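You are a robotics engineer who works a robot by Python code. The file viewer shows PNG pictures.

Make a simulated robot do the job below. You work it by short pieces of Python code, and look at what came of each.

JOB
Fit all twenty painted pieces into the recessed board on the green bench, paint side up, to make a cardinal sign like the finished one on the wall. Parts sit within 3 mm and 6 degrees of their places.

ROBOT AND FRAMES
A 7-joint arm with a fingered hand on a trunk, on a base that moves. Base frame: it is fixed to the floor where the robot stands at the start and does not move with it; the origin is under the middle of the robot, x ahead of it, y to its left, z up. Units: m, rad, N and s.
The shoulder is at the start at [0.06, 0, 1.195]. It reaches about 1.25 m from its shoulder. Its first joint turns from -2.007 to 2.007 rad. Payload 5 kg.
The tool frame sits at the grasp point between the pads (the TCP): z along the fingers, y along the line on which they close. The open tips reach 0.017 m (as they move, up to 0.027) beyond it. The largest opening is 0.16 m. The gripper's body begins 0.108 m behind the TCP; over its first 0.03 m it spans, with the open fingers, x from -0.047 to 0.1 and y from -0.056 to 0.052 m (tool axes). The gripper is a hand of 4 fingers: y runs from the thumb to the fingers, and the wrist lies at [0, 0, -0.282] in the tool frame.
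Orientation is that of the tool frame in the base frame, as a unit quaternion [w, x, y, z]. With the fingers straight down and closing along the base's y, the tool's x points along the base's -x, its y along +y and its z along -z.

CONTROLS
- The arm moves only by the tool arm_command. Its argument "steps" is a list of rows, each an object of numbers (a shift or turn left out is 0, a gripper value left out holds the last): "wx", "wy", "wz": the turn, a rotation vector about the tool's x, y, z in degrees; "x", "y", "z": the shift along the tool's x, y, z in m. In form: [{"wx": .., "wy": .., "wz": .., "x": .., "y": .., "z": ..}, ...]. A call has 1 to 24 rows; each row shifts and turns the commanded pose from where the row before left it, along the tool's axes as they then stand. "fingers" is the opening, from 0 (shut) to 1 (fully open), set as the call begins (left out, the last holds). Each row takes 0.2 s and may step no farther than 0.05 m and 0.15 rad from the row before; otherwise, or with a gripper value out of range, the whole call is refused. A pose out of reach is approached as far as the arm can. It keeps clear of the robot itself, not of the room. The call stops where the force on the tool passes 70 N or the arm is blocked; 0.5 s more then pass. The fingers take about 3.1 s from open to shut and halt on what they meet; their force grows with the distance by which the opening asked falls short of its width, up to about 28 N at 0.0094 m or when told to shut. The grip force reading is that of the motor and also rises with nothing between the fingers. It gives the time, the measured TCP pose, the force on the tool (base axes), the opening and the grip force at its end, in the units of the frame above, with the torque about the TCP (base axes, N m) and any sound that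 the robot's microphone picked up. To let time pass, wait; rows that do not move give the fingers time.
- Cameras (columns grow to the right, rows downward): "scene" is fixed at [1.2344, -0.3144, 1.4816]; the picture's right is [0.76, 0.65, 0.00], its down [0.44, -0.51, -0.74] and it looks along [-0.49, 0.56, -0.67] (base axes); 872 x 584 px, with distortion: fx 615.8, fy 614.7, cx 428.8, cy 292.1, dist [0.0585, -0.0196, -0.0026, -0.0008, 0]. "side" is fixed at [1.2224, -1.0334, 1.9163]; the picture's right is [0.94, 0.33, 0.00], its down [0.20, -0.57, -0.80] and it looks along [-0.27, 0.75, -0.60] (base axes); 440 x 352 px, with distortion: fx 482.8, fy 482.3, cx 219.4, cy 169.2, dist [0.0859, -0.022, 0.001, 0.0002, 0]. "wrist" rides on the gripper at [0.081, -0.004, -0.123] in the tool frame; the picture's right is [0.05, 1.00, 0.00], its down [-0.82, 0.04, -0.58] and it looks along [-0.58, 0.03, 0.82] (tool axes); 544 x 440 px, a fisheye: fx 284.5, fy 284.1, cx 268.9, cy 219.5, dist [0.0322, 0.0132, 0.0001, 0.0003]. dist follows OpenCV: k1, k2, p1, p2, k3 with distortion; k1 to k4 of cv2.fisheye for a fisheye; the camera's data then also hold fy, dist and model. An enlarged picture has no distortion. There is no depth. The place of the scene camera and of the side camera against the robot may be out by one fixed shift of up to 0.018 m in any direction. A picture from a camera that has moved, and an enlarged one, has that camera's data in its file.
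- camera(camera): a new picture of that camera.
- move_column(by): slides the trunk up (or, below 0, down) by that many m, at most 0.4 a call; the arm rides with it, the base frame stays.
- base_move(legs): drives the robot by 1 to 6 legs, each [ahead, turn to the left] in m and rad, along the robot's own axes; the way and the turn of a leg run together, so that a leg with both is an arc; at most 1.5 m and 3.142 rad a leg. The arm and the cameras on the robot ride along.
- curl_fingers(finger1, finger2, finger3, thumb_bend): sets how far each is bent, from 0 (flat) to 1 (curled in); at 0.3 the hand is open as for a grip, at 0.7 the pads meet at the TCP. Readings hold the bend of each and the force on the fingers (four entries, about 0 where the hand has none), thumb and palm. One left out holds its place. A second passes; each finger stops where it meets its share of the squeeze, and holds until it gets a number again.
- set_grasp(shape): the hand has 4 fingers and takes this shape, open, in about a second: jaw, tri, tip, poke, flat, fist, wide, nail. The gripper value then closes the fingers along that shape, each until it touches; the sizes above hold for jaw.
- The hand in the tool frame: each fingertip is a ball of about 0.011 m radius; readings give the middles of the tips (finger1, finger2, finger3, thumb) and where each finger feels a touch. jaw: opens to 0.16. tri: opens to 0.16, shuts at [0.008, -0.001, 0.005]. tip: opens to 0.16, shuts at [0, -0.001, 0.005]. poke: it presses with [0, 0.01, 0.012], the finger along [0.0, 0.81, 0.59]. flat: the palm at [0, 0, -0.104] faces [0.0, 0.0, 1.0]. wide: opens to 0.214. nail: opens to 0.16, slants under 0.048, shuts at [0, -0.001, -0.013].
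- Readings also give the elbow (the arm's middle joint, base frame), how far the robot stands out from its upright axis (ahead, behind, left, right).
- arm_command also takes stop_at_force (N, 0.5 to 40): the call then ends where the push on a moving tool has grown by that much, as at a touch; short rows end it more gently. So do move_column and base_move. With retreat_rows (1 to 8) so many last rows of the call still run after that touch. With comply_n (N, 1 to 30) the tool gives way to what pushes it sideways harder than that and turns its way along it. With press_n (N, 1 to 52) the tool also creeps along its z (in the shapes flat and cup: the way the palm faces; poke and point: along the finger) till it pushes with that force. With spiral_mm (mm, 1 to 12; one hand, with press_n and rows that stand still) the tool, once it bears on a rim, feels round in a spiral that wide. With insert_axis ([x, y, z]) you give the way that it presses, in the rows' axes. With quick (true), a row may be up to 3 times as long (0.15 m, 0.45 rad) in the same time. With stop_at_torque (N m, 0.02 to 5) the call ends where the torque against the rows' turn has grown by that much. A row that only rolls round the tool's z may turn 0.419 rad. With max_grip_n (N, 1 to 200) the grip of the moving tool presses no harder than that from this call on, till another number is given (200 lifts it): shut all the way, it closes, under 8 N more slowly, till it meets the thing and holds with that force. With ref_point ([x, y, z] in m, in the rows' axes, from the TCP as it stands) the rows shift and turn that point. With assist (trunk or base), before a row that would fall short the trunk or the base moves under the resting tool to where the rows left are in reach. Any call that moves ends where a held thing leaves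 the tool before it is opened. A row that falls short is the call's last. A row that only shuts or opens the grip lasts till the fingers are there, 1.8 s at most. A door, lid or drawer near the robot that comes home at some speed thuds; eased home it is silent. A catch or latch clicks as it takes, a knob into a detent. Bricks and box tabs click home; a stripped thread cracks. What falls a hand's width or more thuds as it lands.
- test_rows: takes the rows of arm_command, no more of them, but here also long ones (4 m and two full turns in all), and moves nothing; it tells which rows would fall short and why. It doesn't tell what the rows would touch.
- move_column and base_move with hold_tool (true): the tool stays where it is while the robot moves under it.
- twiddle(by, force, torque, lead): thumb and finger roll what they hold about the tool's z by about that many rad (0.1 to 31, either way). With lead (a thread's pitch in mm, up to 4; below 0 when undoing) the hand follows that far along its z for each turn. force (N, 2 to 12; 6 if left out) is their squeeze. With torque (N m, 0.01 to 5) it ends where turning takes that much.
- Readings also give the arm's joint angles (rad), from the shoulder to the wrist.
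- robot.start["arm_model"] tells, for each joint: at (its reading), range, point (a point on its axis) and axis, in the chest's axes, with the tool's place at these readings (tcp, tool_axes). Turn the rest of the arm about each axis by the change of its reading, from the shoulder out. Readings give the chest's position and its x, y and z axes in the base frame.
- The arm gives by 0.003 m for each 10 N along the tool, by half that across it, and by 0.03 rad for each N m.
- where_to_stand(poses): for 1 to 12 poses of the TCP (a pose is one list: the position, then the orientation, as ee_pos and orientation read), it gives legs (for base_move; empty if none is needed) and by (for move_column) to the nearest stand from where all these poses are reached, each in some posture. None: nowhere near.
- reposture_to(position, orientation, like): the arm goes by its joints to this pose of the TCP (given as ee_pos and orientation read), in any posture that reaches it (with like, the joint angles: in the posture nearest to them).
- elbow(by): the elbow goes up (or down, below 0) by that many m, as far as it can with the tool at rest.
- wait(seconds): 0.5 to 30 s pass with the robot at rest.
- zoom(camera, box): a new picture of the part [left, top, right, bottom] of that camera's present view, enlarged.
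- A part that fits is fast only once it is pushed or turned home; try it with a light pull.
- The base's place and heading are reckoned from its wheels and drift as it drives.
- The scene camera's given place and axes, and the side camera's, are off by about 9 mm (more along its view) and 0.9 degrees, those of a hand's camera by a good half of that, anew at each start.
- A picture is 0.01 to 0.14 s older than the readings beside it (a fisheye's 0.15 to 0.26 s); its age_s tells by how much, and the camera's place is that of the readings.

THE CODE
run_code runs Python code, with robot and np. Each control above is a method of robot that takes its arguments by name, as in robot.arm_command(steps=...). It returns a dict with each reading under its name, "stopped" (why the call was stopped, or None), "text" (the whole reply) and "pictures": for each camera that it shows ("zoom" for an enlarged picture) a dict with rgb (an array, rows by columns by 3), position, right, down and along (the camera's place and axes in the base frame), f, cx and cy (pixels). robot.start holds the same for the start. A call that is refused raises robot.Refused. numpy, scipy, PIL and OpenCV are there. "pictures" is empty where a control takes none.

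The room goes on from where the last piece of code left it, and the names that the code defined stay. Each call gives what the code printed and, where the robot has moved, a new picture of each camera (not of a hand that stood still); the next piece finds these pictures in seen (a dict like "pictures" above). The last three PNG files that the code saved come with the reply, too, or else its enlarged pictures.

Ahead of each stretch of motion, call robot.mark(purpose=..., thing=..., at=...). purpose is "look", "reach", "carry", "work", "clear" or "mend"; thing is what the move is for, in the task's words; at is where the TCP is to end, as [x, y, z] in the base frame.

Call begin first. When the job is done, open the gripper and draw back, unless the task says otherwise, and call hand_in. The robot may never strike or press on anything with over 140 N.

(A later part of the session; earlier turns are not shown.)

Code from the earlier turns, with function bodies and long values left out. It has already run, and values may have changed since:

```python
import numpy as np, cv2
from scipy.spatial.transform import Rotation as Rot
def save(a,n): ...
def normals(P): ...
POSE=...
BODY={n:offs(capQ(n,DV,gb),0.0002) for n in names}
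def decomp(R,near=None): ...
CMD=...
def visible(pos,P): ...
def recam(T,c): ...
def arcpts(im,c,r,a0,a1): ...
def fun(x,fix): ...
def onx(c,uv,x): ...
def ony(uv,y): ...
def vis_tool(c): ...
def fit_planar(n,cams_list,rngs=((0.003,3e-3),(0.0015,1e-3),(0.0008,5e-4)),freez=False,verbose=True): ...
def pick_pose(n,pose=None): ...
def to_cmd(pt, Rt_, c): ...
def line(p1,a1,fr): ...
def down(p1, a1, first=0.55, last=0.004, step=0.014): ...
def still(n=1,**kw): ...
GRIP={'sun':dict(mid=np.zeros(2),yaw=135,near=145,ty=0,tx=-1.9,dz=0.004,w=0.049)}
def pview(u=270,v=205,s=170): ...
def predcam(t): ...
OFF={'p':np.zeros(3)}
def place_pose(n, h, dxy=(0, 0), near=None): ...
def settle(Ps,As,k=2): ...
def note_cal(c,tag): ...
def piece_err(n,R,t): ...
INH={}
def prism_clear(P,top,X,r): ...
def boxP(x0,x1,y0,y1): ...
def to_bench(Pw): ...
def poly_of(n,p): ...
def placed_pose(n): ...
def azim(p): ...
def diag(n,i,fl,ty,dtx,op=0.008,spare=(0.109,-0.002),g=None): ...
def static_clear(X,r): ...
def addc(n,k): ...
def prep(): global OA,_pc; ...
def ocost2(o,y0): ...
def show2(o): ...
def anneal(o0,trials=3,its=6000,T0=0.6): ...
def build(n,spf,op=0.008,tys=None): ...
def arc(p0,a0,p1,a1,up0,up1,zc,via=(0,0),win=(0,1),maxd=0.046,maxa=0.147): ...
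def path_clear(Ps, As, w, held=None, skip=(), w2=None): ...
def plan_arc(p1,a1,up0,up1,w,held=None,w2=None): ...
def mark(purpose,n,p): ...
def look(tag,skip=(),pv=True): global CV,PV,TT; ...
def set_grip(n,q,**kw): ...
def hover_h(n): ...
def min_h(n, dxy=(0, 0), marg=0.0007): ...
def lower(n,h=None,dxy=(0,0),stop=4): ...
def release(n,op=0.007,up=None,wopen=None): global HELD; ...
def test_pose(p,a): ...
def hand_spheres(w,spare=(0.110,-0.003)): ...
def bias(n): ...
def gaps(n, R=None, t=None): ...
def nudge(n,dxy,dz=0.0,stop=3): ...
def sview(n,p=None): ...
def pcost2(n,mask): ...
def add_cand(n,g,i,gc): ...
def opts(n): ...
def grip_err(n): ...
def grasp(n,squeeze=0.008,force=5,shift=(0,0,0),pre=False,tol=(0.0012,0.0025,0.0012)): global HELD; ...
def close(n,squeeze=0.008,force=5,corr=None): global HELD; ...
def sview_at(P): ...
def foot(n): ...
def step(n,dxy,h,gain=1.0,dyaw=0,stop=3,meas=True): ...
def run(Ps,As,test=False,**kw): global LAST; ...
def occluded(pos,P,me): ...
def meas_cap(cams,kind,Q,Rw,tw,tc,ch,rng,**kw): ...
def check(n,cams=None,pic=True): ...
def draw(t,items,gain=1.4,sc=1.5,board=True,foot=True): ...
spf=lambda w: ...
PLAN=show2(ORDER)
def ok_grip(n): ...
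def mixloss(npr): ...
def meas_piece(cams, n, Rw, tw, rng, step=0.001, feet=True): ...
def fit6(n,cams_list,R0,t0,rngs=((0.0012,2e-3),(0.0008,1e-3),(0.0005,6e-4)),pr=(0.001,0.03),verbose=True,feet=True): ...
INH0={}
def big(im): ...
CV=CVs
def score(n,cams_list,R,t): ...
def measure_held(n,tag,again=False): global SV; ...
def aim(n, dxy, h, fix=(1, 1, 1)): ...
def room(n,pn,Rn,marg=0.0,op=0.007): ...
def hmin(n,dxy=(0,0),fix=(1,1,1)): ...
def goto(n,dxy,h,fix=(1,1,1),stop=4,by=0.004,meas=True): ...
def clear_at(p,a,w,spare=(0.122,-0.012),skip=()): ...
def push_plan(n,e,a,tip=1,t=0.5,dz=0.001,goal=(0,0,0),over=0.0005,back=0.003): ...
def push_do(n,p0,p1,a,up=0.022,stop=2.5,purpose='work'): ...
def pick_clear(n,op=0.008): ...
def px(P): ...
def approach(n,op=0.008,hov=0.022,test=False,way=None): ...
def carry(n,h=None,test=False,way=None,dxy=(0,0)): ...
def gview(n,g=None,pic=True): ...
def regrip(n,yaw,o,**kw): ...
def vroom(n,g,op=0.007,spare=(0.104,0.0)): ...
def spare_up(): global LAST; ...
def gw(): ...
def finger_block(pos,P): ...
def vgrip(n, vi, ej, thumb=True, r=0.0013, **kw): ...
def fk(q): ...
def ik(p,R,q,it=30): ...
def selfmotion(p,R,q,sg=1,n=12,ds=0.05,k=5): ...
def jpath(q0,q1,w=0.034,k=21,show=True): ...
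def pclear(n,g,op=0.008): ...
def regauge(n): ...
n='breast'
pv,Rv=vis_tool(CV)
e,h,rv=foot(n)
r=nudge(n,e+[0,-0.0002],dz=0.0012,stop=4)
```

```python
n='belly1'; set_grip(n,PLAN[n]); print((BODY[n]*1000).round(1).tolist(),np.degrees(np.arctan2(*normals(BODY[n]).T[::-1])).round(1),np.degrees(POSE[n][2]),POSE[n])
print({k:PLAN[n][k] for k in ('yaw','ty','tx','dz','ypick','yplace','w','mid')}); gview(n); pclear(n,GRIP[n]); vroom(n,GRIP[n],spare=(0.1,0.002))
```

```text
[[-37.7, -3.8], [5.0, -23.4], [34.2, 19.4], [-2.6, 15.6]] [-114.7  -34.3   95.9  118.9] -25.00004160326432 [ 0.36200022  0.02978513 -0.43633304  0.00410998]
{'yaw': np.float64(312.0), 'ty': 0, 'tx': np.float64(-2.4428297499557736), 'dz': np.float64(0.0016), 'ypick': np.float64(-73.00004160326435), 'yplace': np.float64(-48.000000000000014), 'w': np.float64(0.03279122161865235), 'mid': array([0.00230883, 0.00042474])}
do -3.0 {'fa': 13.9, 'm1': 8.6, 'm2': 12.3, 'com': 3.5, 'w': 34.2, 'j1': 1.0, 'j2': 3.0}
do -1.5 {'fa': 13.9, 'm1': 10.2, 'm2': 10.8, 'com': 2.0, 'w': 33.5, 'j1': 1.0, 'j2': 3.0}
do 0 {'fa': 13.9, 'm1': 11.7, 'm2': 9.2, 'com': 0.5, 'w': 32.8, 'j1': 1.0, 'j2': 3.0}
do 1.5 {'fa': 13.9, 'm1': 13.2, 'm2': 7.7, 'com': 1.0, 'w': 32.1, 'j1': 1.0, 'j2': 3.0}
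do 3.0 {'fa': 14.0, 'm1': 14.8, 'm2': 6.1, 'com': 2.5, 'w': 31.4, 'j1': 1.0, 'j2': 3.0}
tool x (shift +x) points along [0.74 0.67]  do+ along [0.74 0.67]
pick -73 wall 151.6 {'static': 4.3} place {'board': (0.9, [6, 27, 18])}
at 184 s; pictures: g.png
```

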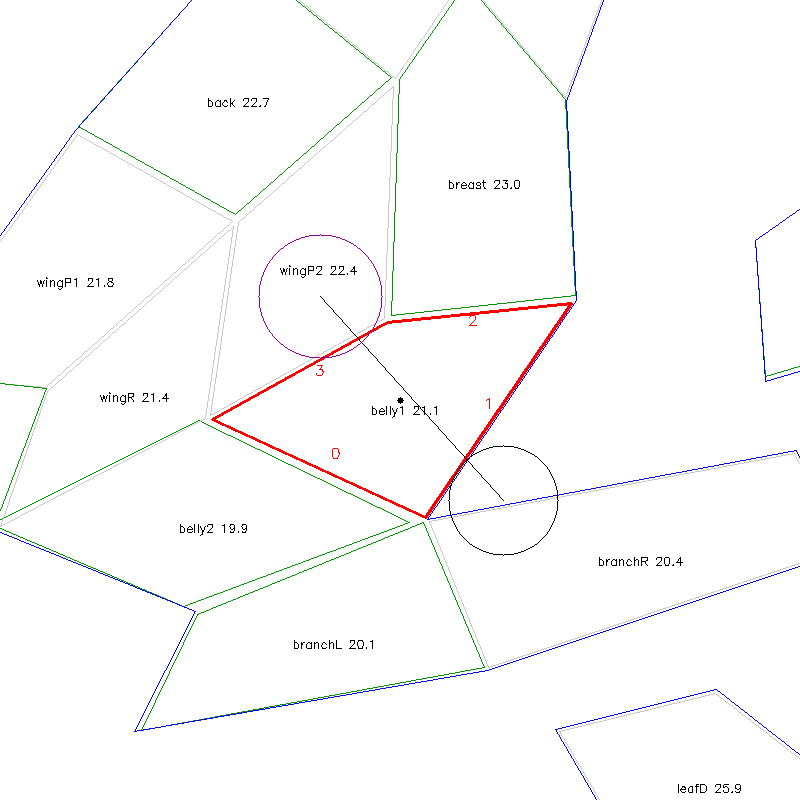

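```python
g=GRIP[n]; o0=g['mid']@np.array([-np.sin(np.radians(312)),np.cos(np.radians(312))])
GRIP[n]=regrip(n,312.3,o0-0.0008,dz=0.0026); pclear(n,GRIP[n]); vroom(n,GRIP[n],spare=(0.1,0.002))
OFF['p']=np.array([-0.0015,-0.0005,-0.0015])
if approach(n,test=True): approach(n)
```

```text
yaw 312.3 o 1.2 {'fa': 13.4, 'm1': 11.0, 'm2': 10.2, 'com': 1.3, 'w': 33.2} pick -73 wall 151.8 {'static': 3.3} place {'board': (1.9, [6, 27, 18])}
path rows 22 clear low 11.6 wall 114.7 ((0, 0), 0)
22 every row is in reach

path rows 22 clear low 11.6 wall 114.7 ((0, 0), 0)
t 189.2 F [-0.6, -0.1, -0.1] w 0.0404 ff [0.0, 0.1, 0.0, 0.0, 0.1, 0.0] bend [0.02, 0.6, 0.02, 0.6] q [0.012, 0.976, -0.585, 1.663, 0.679, 0.74, 1.567] err [ 0.6 -1.7 -1.9] trunk -0.55
locate [-0.2 -1.2 -1.  -1.6  4.5 -3.3] {'mask': (40, 0.45), 'neck': (17, 1.15), 'wingR': (16, 0.31), 'wingP1': (38, 0.13), 'crest': (19, 0.47)}
belly1 hover vis-cmd [-2.26 -1.66 -2.2 ] [-0.18  0.25 -0.12]
belly1 moved mm [0.38 0.15 0.33] deg 0.07 edges [[27, 31, 21, 23]] res 0.2
at 189 s; pictures: scene, wrist, side, a.png
```

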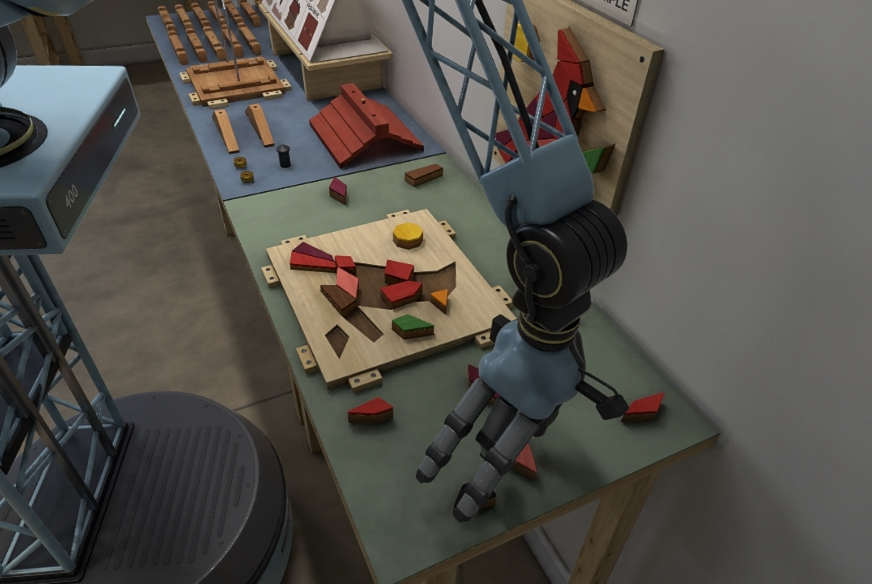

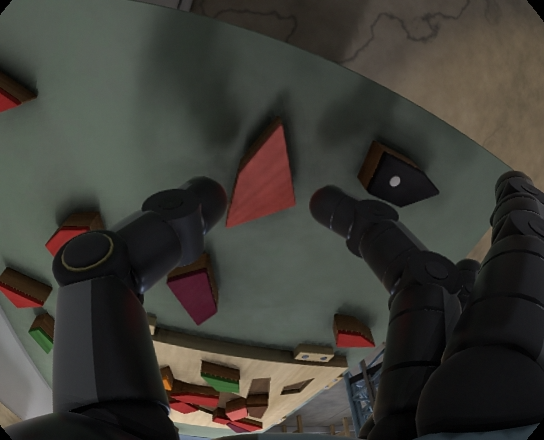

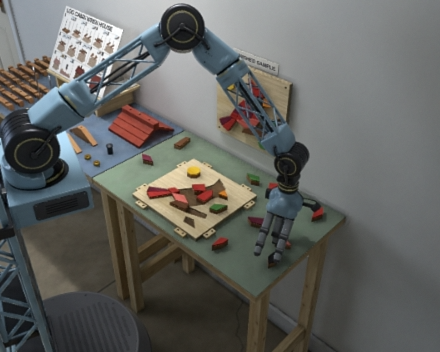

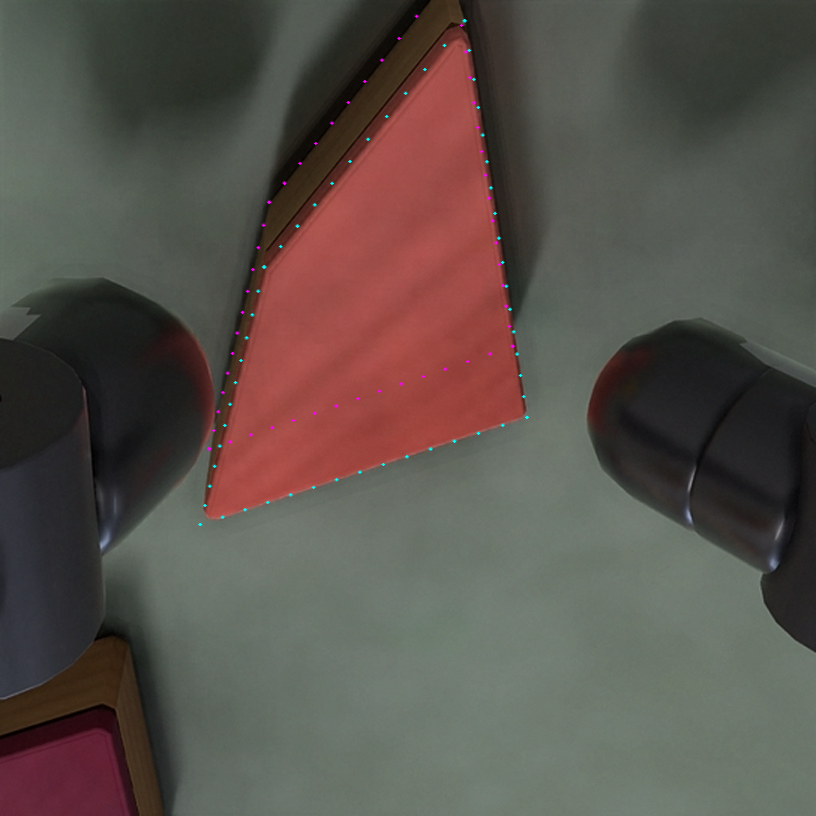

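```python
grasp(n); print(ok_grip(n))
```

```text
step mm [  1.2   1.1 -21. ]
t 190.6 F [0.3, 0.6, -0.4] w 0.0404 ff [0.0, 0.0, 0.1, 0.0, 0.0, 0.0] bend [0.02, 0.6, 0.02, 0.6] q [0.026, 1.0, -0.564, 1.66, 0.698, 0.707, 1.553] err [-0.4 -1.5  0.1] trunk -0.55
t 191.9 F [-0.5, 0.0, 0.3] w 0.0283 ff [0.0, 3.9, 0.0, 0.1, 4.0, 0.0] bend [0.13, 0.63, 0.13, 0.63] q [0.026, 1.0, -0.564, 1.66, 0.698, 0.707, 1.553] err [-0.3 -1.5  0.2] trunk -0.55
bend [0.13, 0.63, 0.13, 0.63] [[0.0302, 0.1112, -0.0053], [0.0004, 0.0251, 0.0056], [-0.0293, 0.1111, -0.0049], [0.0003, -0.0268, 0.0037]] [None, [-0.0016, 0.0161, 0.0063], None, [-0.0014, -0.0168, 0.0051]]
locate [-0.5 -0.5  0.5  2.9  1.  -5.1] {'neck': (23, 0.08), 'wingP1': (20, 0.19), 'mask': (39, 0.27)}
belly1 grip vis-cmd [-2.91 -1.42 -1.63] [-0.29  0.07  0.16]
belly1 moved mm [-0.18 -0.14  0.02] deg -0.01 edges [[27, 27, 21, 15]] res 0.35
belly1 fit6 mm [-0.37  0.08 -0.5 ] deg [-0.15  0.27 -0.  ] [{f0: (41, 0.0), f1: (33, 0.0), n2: (31, 0.09), b2: (31, -0.07)}]
balls in piece frame mm [[19.0, -18.7, -1.2], [-16.0, 19.7, -1.1]]
grip error mm (x side, y along pinch, z down) [-0.45 -0.27 -0.55] deg [-0.1  -0.17  0.28]
True
at 192 s; pictures: scene, wrist, side, a.png
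```

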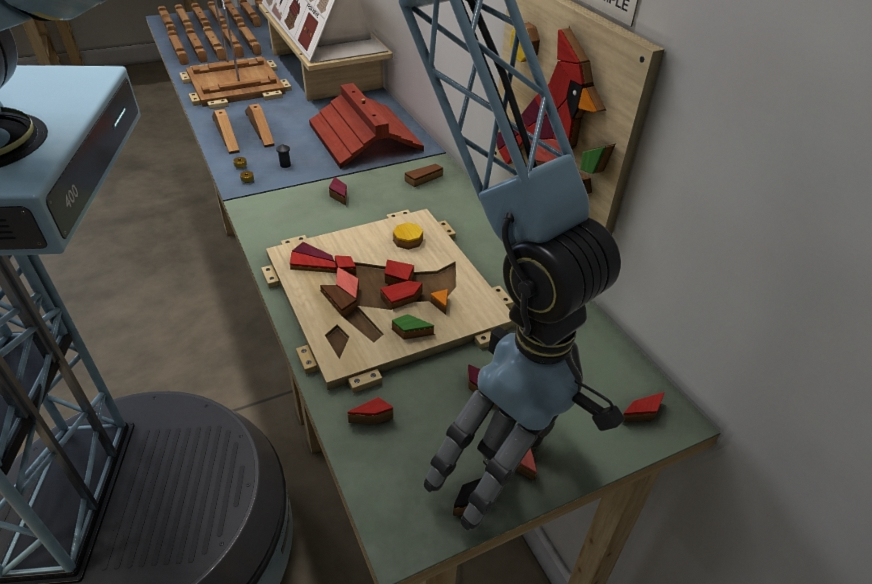

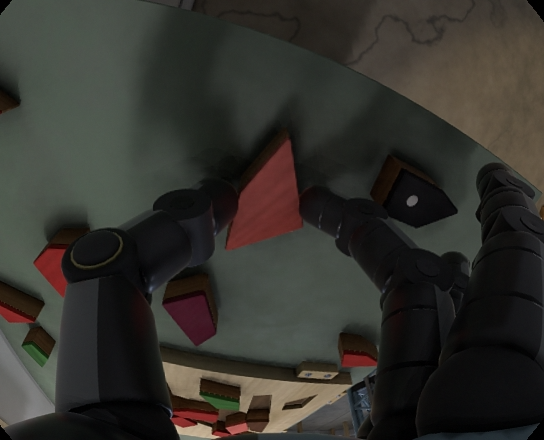

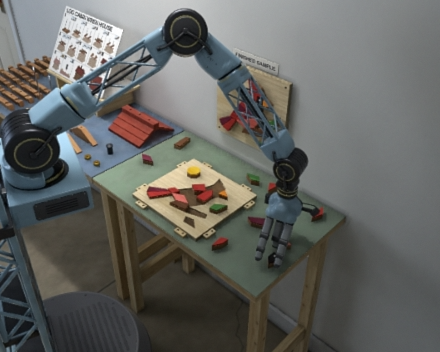

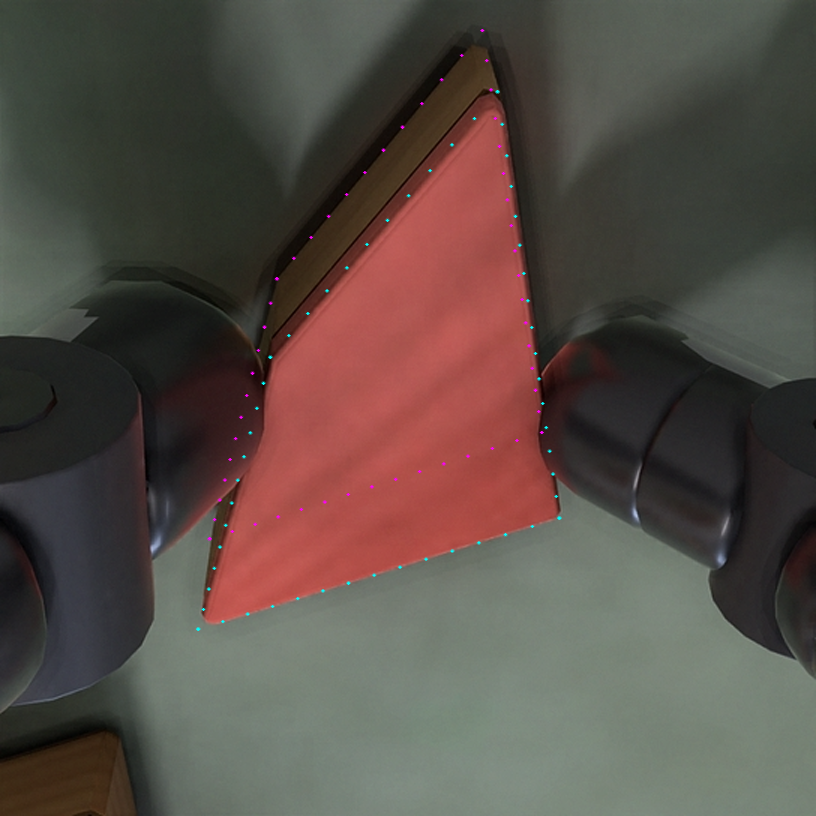

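```python
code='''
def lift_check(n,up=0.008):
    g=GRIP[n]; pt,Rt_=place_pose(n,0); mark('carry',n,pt-OFF['p'])
    run(*settle(*line(CMD['p']+[0,0,up],CMD['a'],[0.35,1]),2)); look(n+' lifted',skip=(n,)); INH0[n]=INH[n]; pv,Rv=vis_tool(CV)
    Rp,tp=fit6(n,[recam([PV]+TT,CV)],Rv@INH[n][0],pv+Rv@INH[n][1],rngs=((0.003,4e-3),(0.002,3e-3),(0.0012,2e-3),(0.0007,1e-3),(0.0005,6e-4)),pr=(0.002,0.05)); INH[n]=(Rv.T@Rp,Rv.T@(tp-pv))
    d=(INH[n][1]-INH0[n][1])*1000; a=np.degrees(Rot.from_matrix(INH[n][0]@INH0[n][0].T).as_rotvec()); print('drift mm',d.round(2),'deg',a.round(2))
    save(draw(recam([PV],CV)[0],[(n,Rp,tp)],sc=1.5),'a.png'); return np.abs(d).max()<1 and np.abs(a).max()<1.5
def carry(n,h=None,test=False,way=None,dxy=(0,0),up0=0.03):
    g=GRIP[n]; h=h or hover_h(n); pt,Rt_=place_pose(n,h,dxy); p1=pt-OFF['p']; a1=decomp(Rt_,g['yplace']); up1=max(0.006,0.032-h)
    if way is None: Ps,As=plan_arc(p1,a1,up0,up1,g['w'],held=n)
    else:
        Ps,As=arc(CMD['p'],CMD['a'],p1,a1,up0,up1,max(CMD['p'][2]+up0,p1[2]+up1)+way[2],way[0],way[1]); print(len(Ps),np.round(path_clear(Ps,As,g['w'],n),4))
    if test: return run(Ps,As,test=True)
    mark('carry',n,p1-[0,0,h]); r=run(*settle(Ps,As)); measure_held(n,'over'); gaps(n)
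'''
exec(code); open('lib.py','a').write(code)
good=lift_check(n)
if good:
    OFF['p']=np.array([-0.002,-0.0005,-0.0012]); d=(-0.0008,0.0002)
    if carry(n,test=True,dxy=d,up0=0.022): carry(n,dxy=d,up0=0.022); hmin(n); print(bias(n))
```

```text
t 193.1 F [-0.1, 1.0, 0.0] w 0.0284 ff [0.0, 4.8, 0.1, 0.0, 4.8, 0.0] bend [0.22, 0.63, 0.21, 0.63] q [0.021, 0.988, -0.569, 1.663, 0.691, 0.714, 1.557] err [-0.4  0.   0.5] trunk -0.55
locate [-0.3 -0.5 -0.2  3.2  2.  -4.6] {'neck': (25, 0.15), 'wingR': (10, 0.21), 'wingP1': (26, 0.13), 'mask': (40, 0.28)}
belly1 lifted vis-cmd [-3.47 -1.19 -1.7 ] [-0.26  0.13  0.17]
belly1 fit6 mm [-0.12 -0.08 -0.5 ] deg [ 0.47  1.26 -0.38] [{f0: (41, -0.0), f1: (31, 0.01), n2: (31, 0.01), b2: (31, -0.0)}]
drift mm [-0.11  0.07  0.5 ] deg [ 0.31 -1.32  0.33]
path rows 12 clear low 15.0 wall 151.4 ((0, 0), 0)
12 every row is in reach

path rows 12 clear low 15.0 wall 151.4 ((0, 0), 0)
t 196.1 F [0.4, 0.5, -0.9] w 0.0284 ff [0.0, 4.7, 0.0, 0.1, 4.4, 0.0] bend [0.22, 0.63, 0.22, 0.63] q [-0.365, 0.63, -0.391, 2.327, 0.703, 0.279, 1.401] err [-1.6 -1.1 -0.8] trunk -0.55
locate [-0.2 -0.1  0.2 -0.6  4.2  1.5] {'head': (30, 0.21), 'board': (343, 0.1)}
belly1 over vis-cmd [-2.63 -0.79 -0.66] [0.09 0.24 0.04]
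starts [(114, 4), (99, -4), (97, 0), (67, 99)]
belly1 fit6 mm [ 0.53 -0.01  0.57] deg [-0.26 -0.26  0.15] [{f0: (41, 0.0), f1: (31, -0.02), n2: (31, -0.01), b2: (29, -0.01)}, {f2: (31, 0.07), n1: (27, 0.02), b1: (13, 0.15)}]
belly1 off mm top [-0.67 -0.23] bottom [-0.68  0.07] over floor 30.4 tilt/yaw [0.8  0.03 0.21]
in-hand drift mm [ 0.53  0.37 -0.87] deg [ 0.57  0.76 -0.08]
gaps {'wall': 1.11, 'branchL': 1.38, 'belly2': 0.99, 'breast': 1.12}
hand touches at foot height {'board': (0.9, [6, 26, 18])}
[ 0.34058649 -0.3334989 ]
at 196 s; pictures: scene, wrist, side, a.png
```

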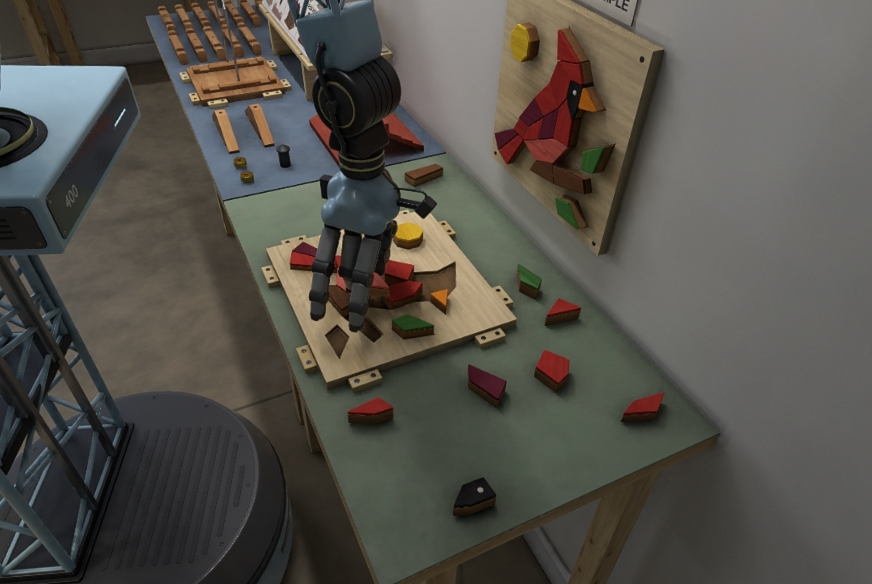

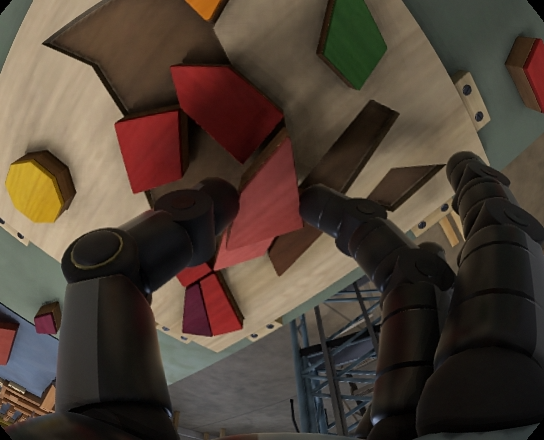

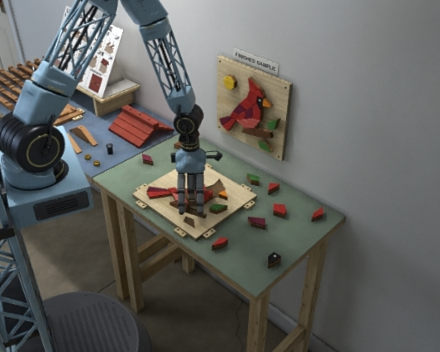

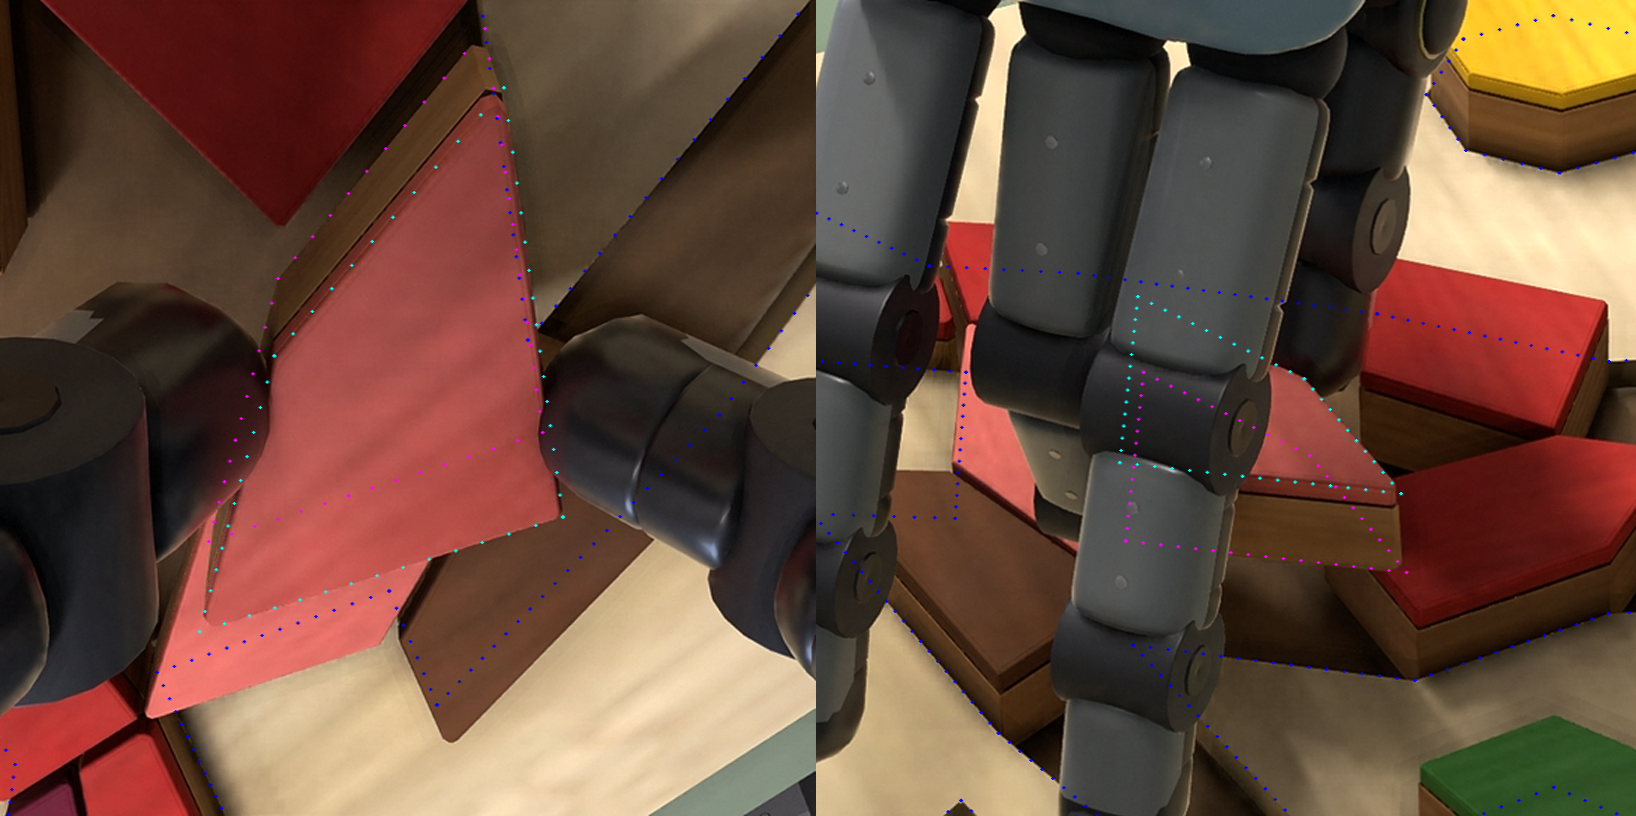

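```python
r=goto(n,(-0.0003,0.0),0.0026,fix=(0,0,0),by=0.006); hmin(n,(0.0003,-0.0003),(0,0,0))
```

```text
step mm [  0.32  -0.22 -27.8 ] deg [0. 0. 0.]
t 198.3 F [0.6, 0.6, -0.5] w 0.0284 ff [0.1, 4.6, 0.1, 0.0, 4.4, 0.1] bend [0.22, 0.63, 0.22, 0.63] q [-0.297, 0.684, -0.312, 2.316, 0.745, 0.218, 1.361] err [-0.6 -0.1 -1.1] trunk -0.55
mean F [0.28, 0.07, -0.02] touch [None, [-0.0008, 0.0172, 0.0066], None, [-0.0022, -0.0168, 0.0043]]
locate [ 0.6  1.7 -1.9 -1.   4.2  1.1] {'board': (270, 0.12)}
belly1 down vis-cmd [-2.5   0.7  -2.25] [0.07 0.25 0.02]
starts [(81, 99), (67, 2), (60, 0), (57, -2)]
belly1 fit6 mm [-0.02  0.    0.14] deg [ 0.41 -0.14  0.  ] [{f0: (41, 0.0), f1: (31, 0.01)}, {f2: (31, 0.01), n1: (25, 0.02)}]
belly1 off mm top [-0.8   1.11] bottom [-0.82  1.56] over floor 1.15 tilt/yaw [1.21 0.06 0.19]
in-hand drift mm [-0.01 -0.   -0.14] deg [0.35 0.26 0.02]
gaps {'wall': 2.06, 'branchL': 2.85, 'belly2': 2.27, 'breast': -0.35}
hand touches at foot height {'board': (1.3, [6, 26, 18])}
at 198 s; pictures: scene, wrist, side, a.png
```

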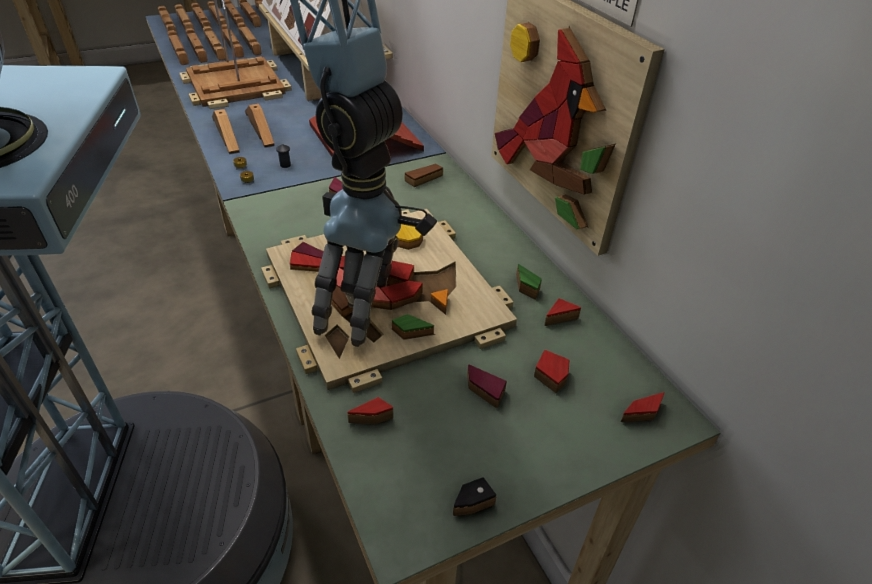

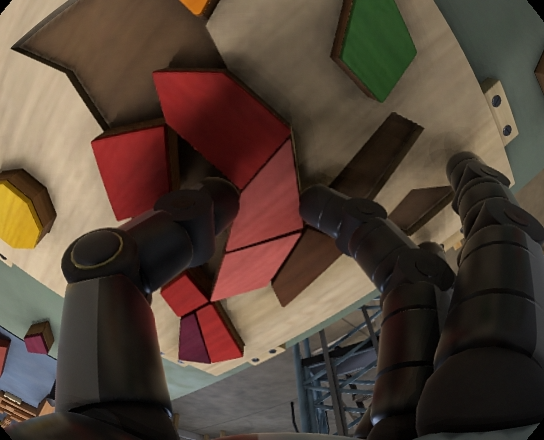

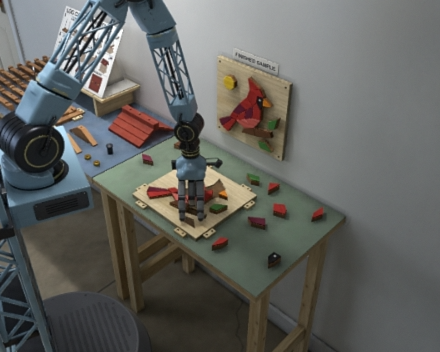

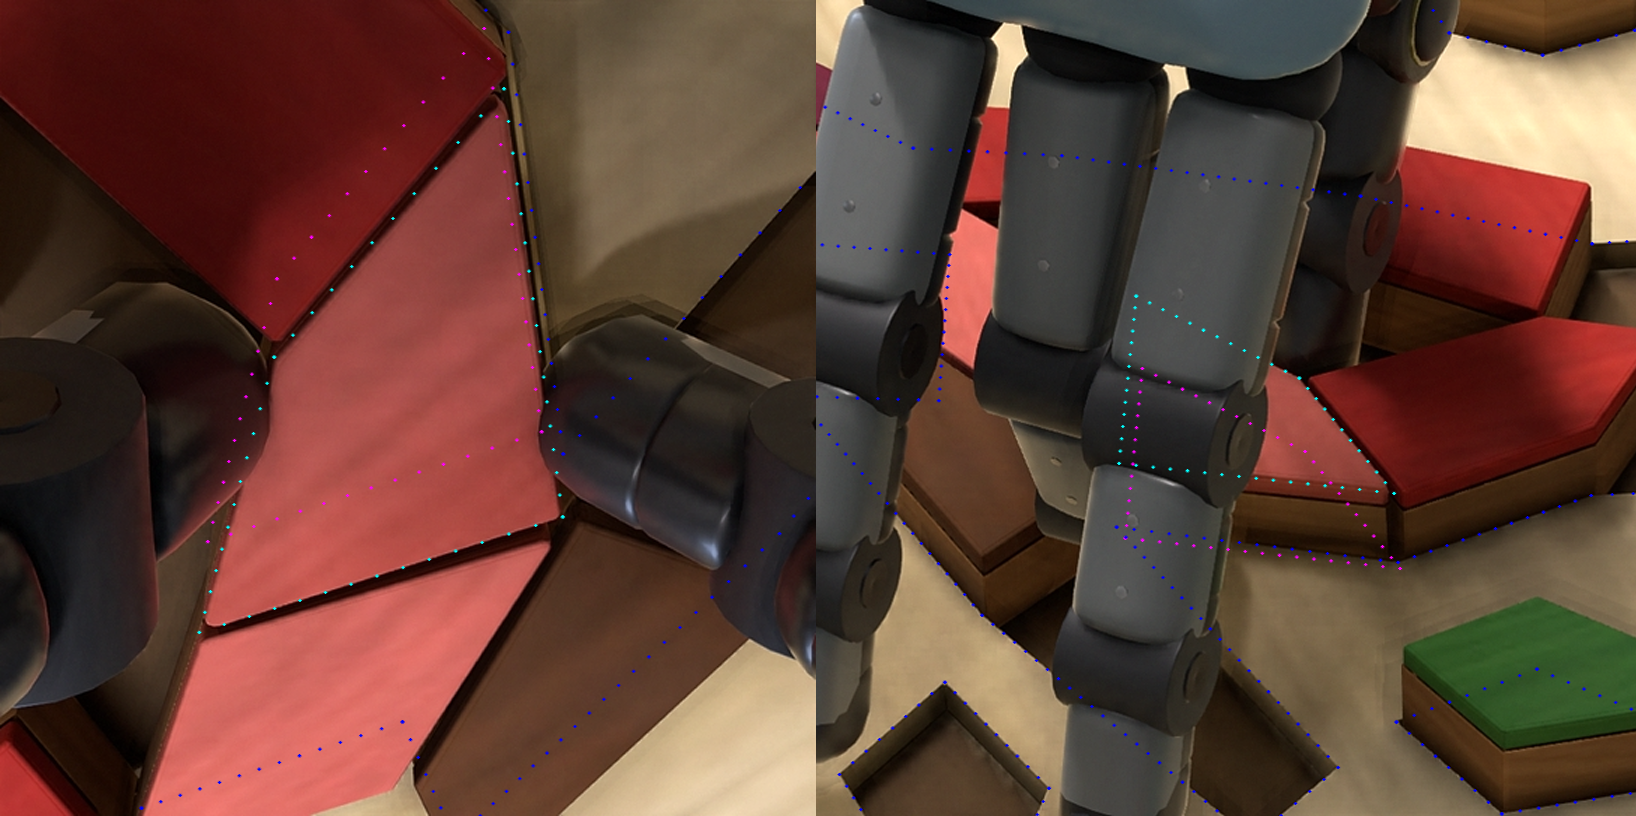

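```python
r=nudge(n,np.array([0.0006,-0.0003]),dz=0.0004,stop=4); print(r['touch'])
```

```text
nudge mm [ 1.42 -1.86]
t 199.3 F [0.5, 0.6, 0.6] w 0.0284 ff [0.1, 4.3, 0.1, 0.1, 5.2, 0.1] bend [0.22, 0.63, 0.22, 0.63] q [-0.291, 0.679, -0.311, 2.32, 0.744, 0.216, 1.358] err [-0.3  0.1  0.3] trunk -0.55
mean F [-0.58, 1.22, 0.14]
locate [ 0.4 -0.1  0.8  0.4  4.5  0.9] {'board': (276, 0.12)}
belly1 home vis-cmd [-2.64  0.58 -1.12] [0.06 0.24 0.11]
starts [(99, 99), (83, 0), (74, 2), (67, -2)]
belly1 fit6 mm [-0.08  0.03 -0.12] deg [ 0.51 -0.01 -0.06] [{f0: (38, 0.0), f1: (31, -0.07), n2: (31, 0.0)}, {f2: (31, 0.0), n1: (25, 0.02)}]
belly1 off mm top [ 0.46 -0.92] bottom [ 0.34 -0.27] over floor 2.58 tilt/yaw [1.75 0.31 0.12]
in-hand drift mm [-0.07 -0.06  0.11] deg [0.48 0.17 0.08]
gaps {'wall': 0.08, 'branchL': 0.98, 'belly2': 1.16, 'breast': 1.64}
[None, [-0.0022, 0.0161, 0.006], None, [-0.0014, -0.0179, 0.005]]
at 199 s; pictures: scene, wrist, side, a.png
```

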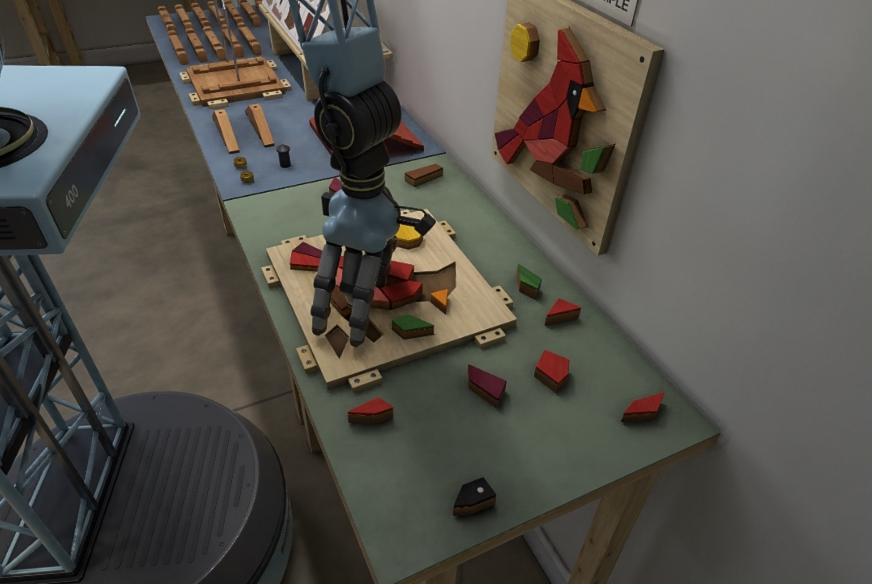

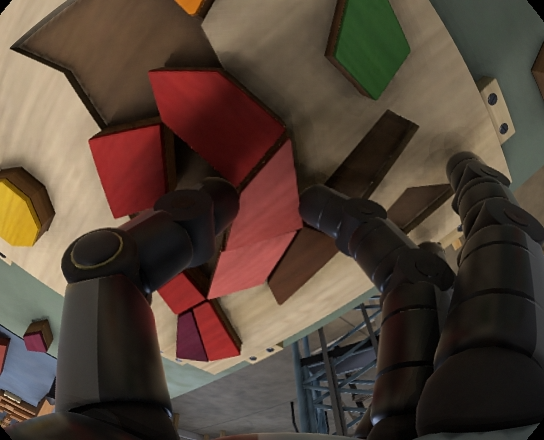

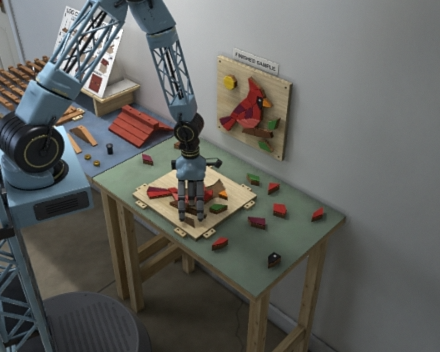

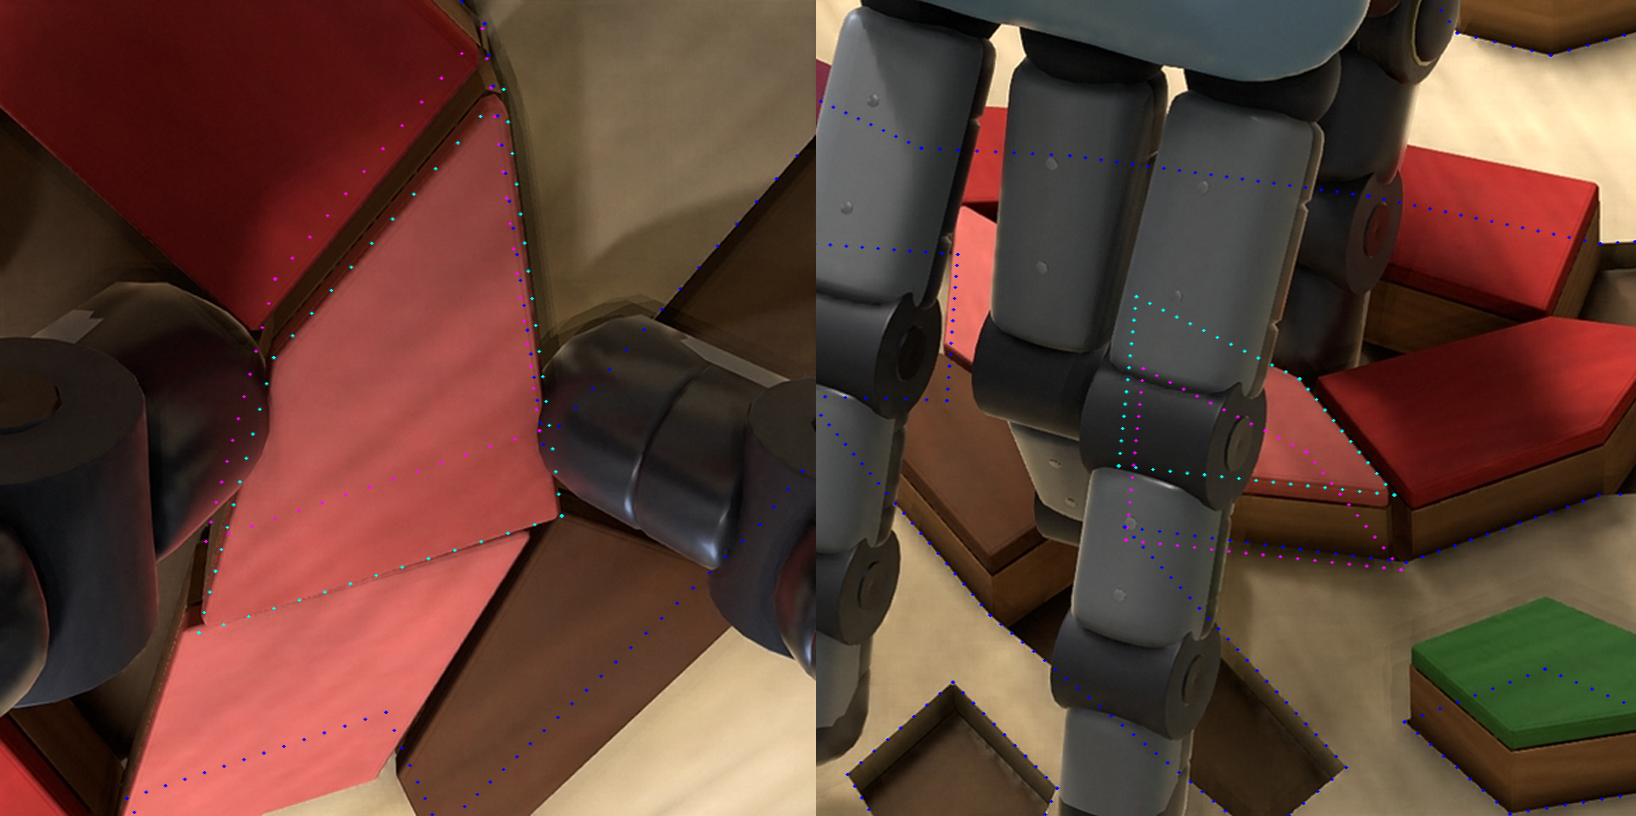

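```python
release(n,op=0.006)
for m in ('belly2','breast','back','rump','branchL'): check(m,pic=False)
n='wingP1'; set_grip(n,PLAN[n]); print((BODY[n]*1000).round(1).tolist(),np.degrees(np.arctan2(*normals(BODY[n]).T[::-1])).round(1),np.degrees(POSE[n][2]),POSE[n])
print({k:PLAN[n][k] for k in ('yaw','ty','tx','dz','ypick','yplace','w','mid')}); gview(n); pclear(n,GRIP[n]); vroom(n,GRIP[n],spare=(0.1,0.002))
```

```text
t 201.4 F [-0.6, 0.6, 0.1] w 0.0374 ff [0.0, 0.0, 0.1, 0.0, 0.0, 0.1] bend [0.02, 0.6, 0.01, 0.6] q [-0.356, 0.632, -0.386, 2.328, 0.709, 0.274, 1.393] err [-0.1 -0.5  0.1] trunk -0.55
locate [ 0.5 -0.2 -2.3  1.6  4.4  0.2] {'head': (25, 0.26), 'board': (341, 0.1)}
belly1 up vis-cmd [-2.62  0.52 -3.17] [0.02 0.21 0.17]
belly1 fit6 mm [-1.19 -1.14  0.05] deg [ 0.25  0.37 -0.09] [{f0: (41, 0.01), f1: (46, -0.0), n2: (31, -0.01)}, {f2: (31, 0.06), f3: (13, 0.0), n1: (34, 0.06)}]
belly1 off mm top [-0.62 -1.52] bottom [-0.78 -1.49] over floor 0.05 tilt/yaw [ 0.08  0.43 -0.09]
belly1 seated at [-0.35 -1.54] 0.05
belly2 fit6 mm [-1.32  0.81  0.38] deg [ 0.2   0.07 -1.15] [{f0: (36, -0.0), f1: (41, 0.0)}, {f0: (23, 0.01)}]
belly2 off mm top [-1.53  0.2 ] bottom [-1.59  0.25] over floor 0.38 tilt/yaw [ 0.16  0.15 -1.15]
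belly2 seated at [-1.59 -0.06] -0.9
breast fit6 mm [0.59 0.81 0.61] deg [-0.38  0.11  0.16] [{f0: (41, 0.09), f1: (31, 0.0), f4: (18, -0.05), n2: (33, 0.04)}, {f0: (41, -0.02), f4: (18, -0.0), n1: (29, 0.03), n2: (33, -0.04), n3: (25, 0.09), b3: (20, 0.01)}]
breast off mm top [0.2  0.98] bottom [0.23 0.83] over floor 0.61 tilt/yaw [-0.39 -0.06  0.16]
breast seated at [0.21 0.96] 0.1
back fit6 mm [ 0.09  0.65 -0.01] deg [0.43 0.41 0.01] [{f0: (30, 0.01), f3: (41, 0.01), n1: (36, 0.07), n2: (34, 0.02), b1: (28, -0.02), b2: (30, 0.01)}, {f3: (40, -0.02), n1: (17, -0.18), n2: (32, -0.01), b2: (13, -0.03)}]
back off mm top [-0.19  0.63] bottom [-0.4   0.72] over floor -0.01 tilt/yaw [0.23 0.55 0.01]
back seated at [-0.09  0.64] -0.03
rump fit6 mm [2.2  0.88 1.27] deg [-0.55 -0.51 -0.39] [{f0: (27, 0.0), f3: (12, -0.0), n1: (10, -0.02)}, {f3: (7, -0.18), n0: (23, -0.02)}]
rump off mm top [1.65 1.7 ] bottom [1.88 1.6 ] over floor 1.27 tilt/yaw [-0.29 -0.69 -0.39]
rump seated at [0.82 1.22] -0.61
branchL fit6 mm [ 0.32 -0.69  0.08] deg [ 1.15  0.35 -0.27] [{f0: (52, 0.0), f3: (20, 0.02), b1: (6, 0.07)}, {f2: (19, 0.15), f3: (12, -0.0), n0: (25, 0.13)}]
branchL off mm top [ 0.57 -0.5 ] bottom [ 0.3  -0.18] over floor 0.08 tilt/yaw [ 0.91  0.79 -0.27]
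branchL seated at [ 0.31 -0.42] 0.16
[[-33.0, -21.1], [-4.3, -23.1], [33.1, 10.1], [2.1, 27.6]] [-94.  -48.4  60.6 144.2] -19.70111335006851 [ 0.25244377  0.04710217 -0.34384929  0.00481135]
{'yaw': np.float64(318.0), 'ty': 0, 'tx': np.float64(-2.619942659378983), 'dz': np.float64(0.0016), 'ypick': np.float64(-61.701113350068475), 'yplace': np.float64(-42.000000000000014), 'w': np.float64(0.028985832214355467), 'mid': array([-0.00067768, -0.00073545])}
do -3.0 {'fa': 6.5, 'm1': 17.4, 'm2': 24.9, 'com': 2.8, 'w': 28.3, 'j1': 1.0, 'j2': 3.0}
do -1.5 {'fa': 6.5, 'm1': 18.9, 'm2': 23.4, 'com': 1.3, 'w': 28.7, 'j1': 1.0, 'j2': 3.0}
do 0 {'fa': 6.5, 'm1': 20.4, 'm2': 21.8, 'com': 0.2, 'w': 29.0, 'j1': 1.0, 'j2': 3.0}
do 1.5 {'fa': 6.5, 'm1': 21.9, 'm2': 20.3, 'com': 1.7, 'w': 29.3, 'j1': 1.0, 'j2': 3.0}
do 3.0 {'fa': 6.5, 'm1': 23.4, 'm2': 18.8, 'com': 3.2, 'w': 29.6, 'j1': 1.0, 'j2': 3.0}
tool x (shift +x) points along [0.67 0.74]  do+ along [0.67 0.74]
pick -62 wall 134.2 {'static': 4.9} place {'board': (1.9, [-6, -34, 17]), 'belly2': (0.7, [0, 34, -1]), 'branchL': (2.5, [-30, 100, 2]), 'belly1': (0.3, [0, 34, -1])}
at 201 s; pictures: scene, wrist, side, a.png, g.png
```

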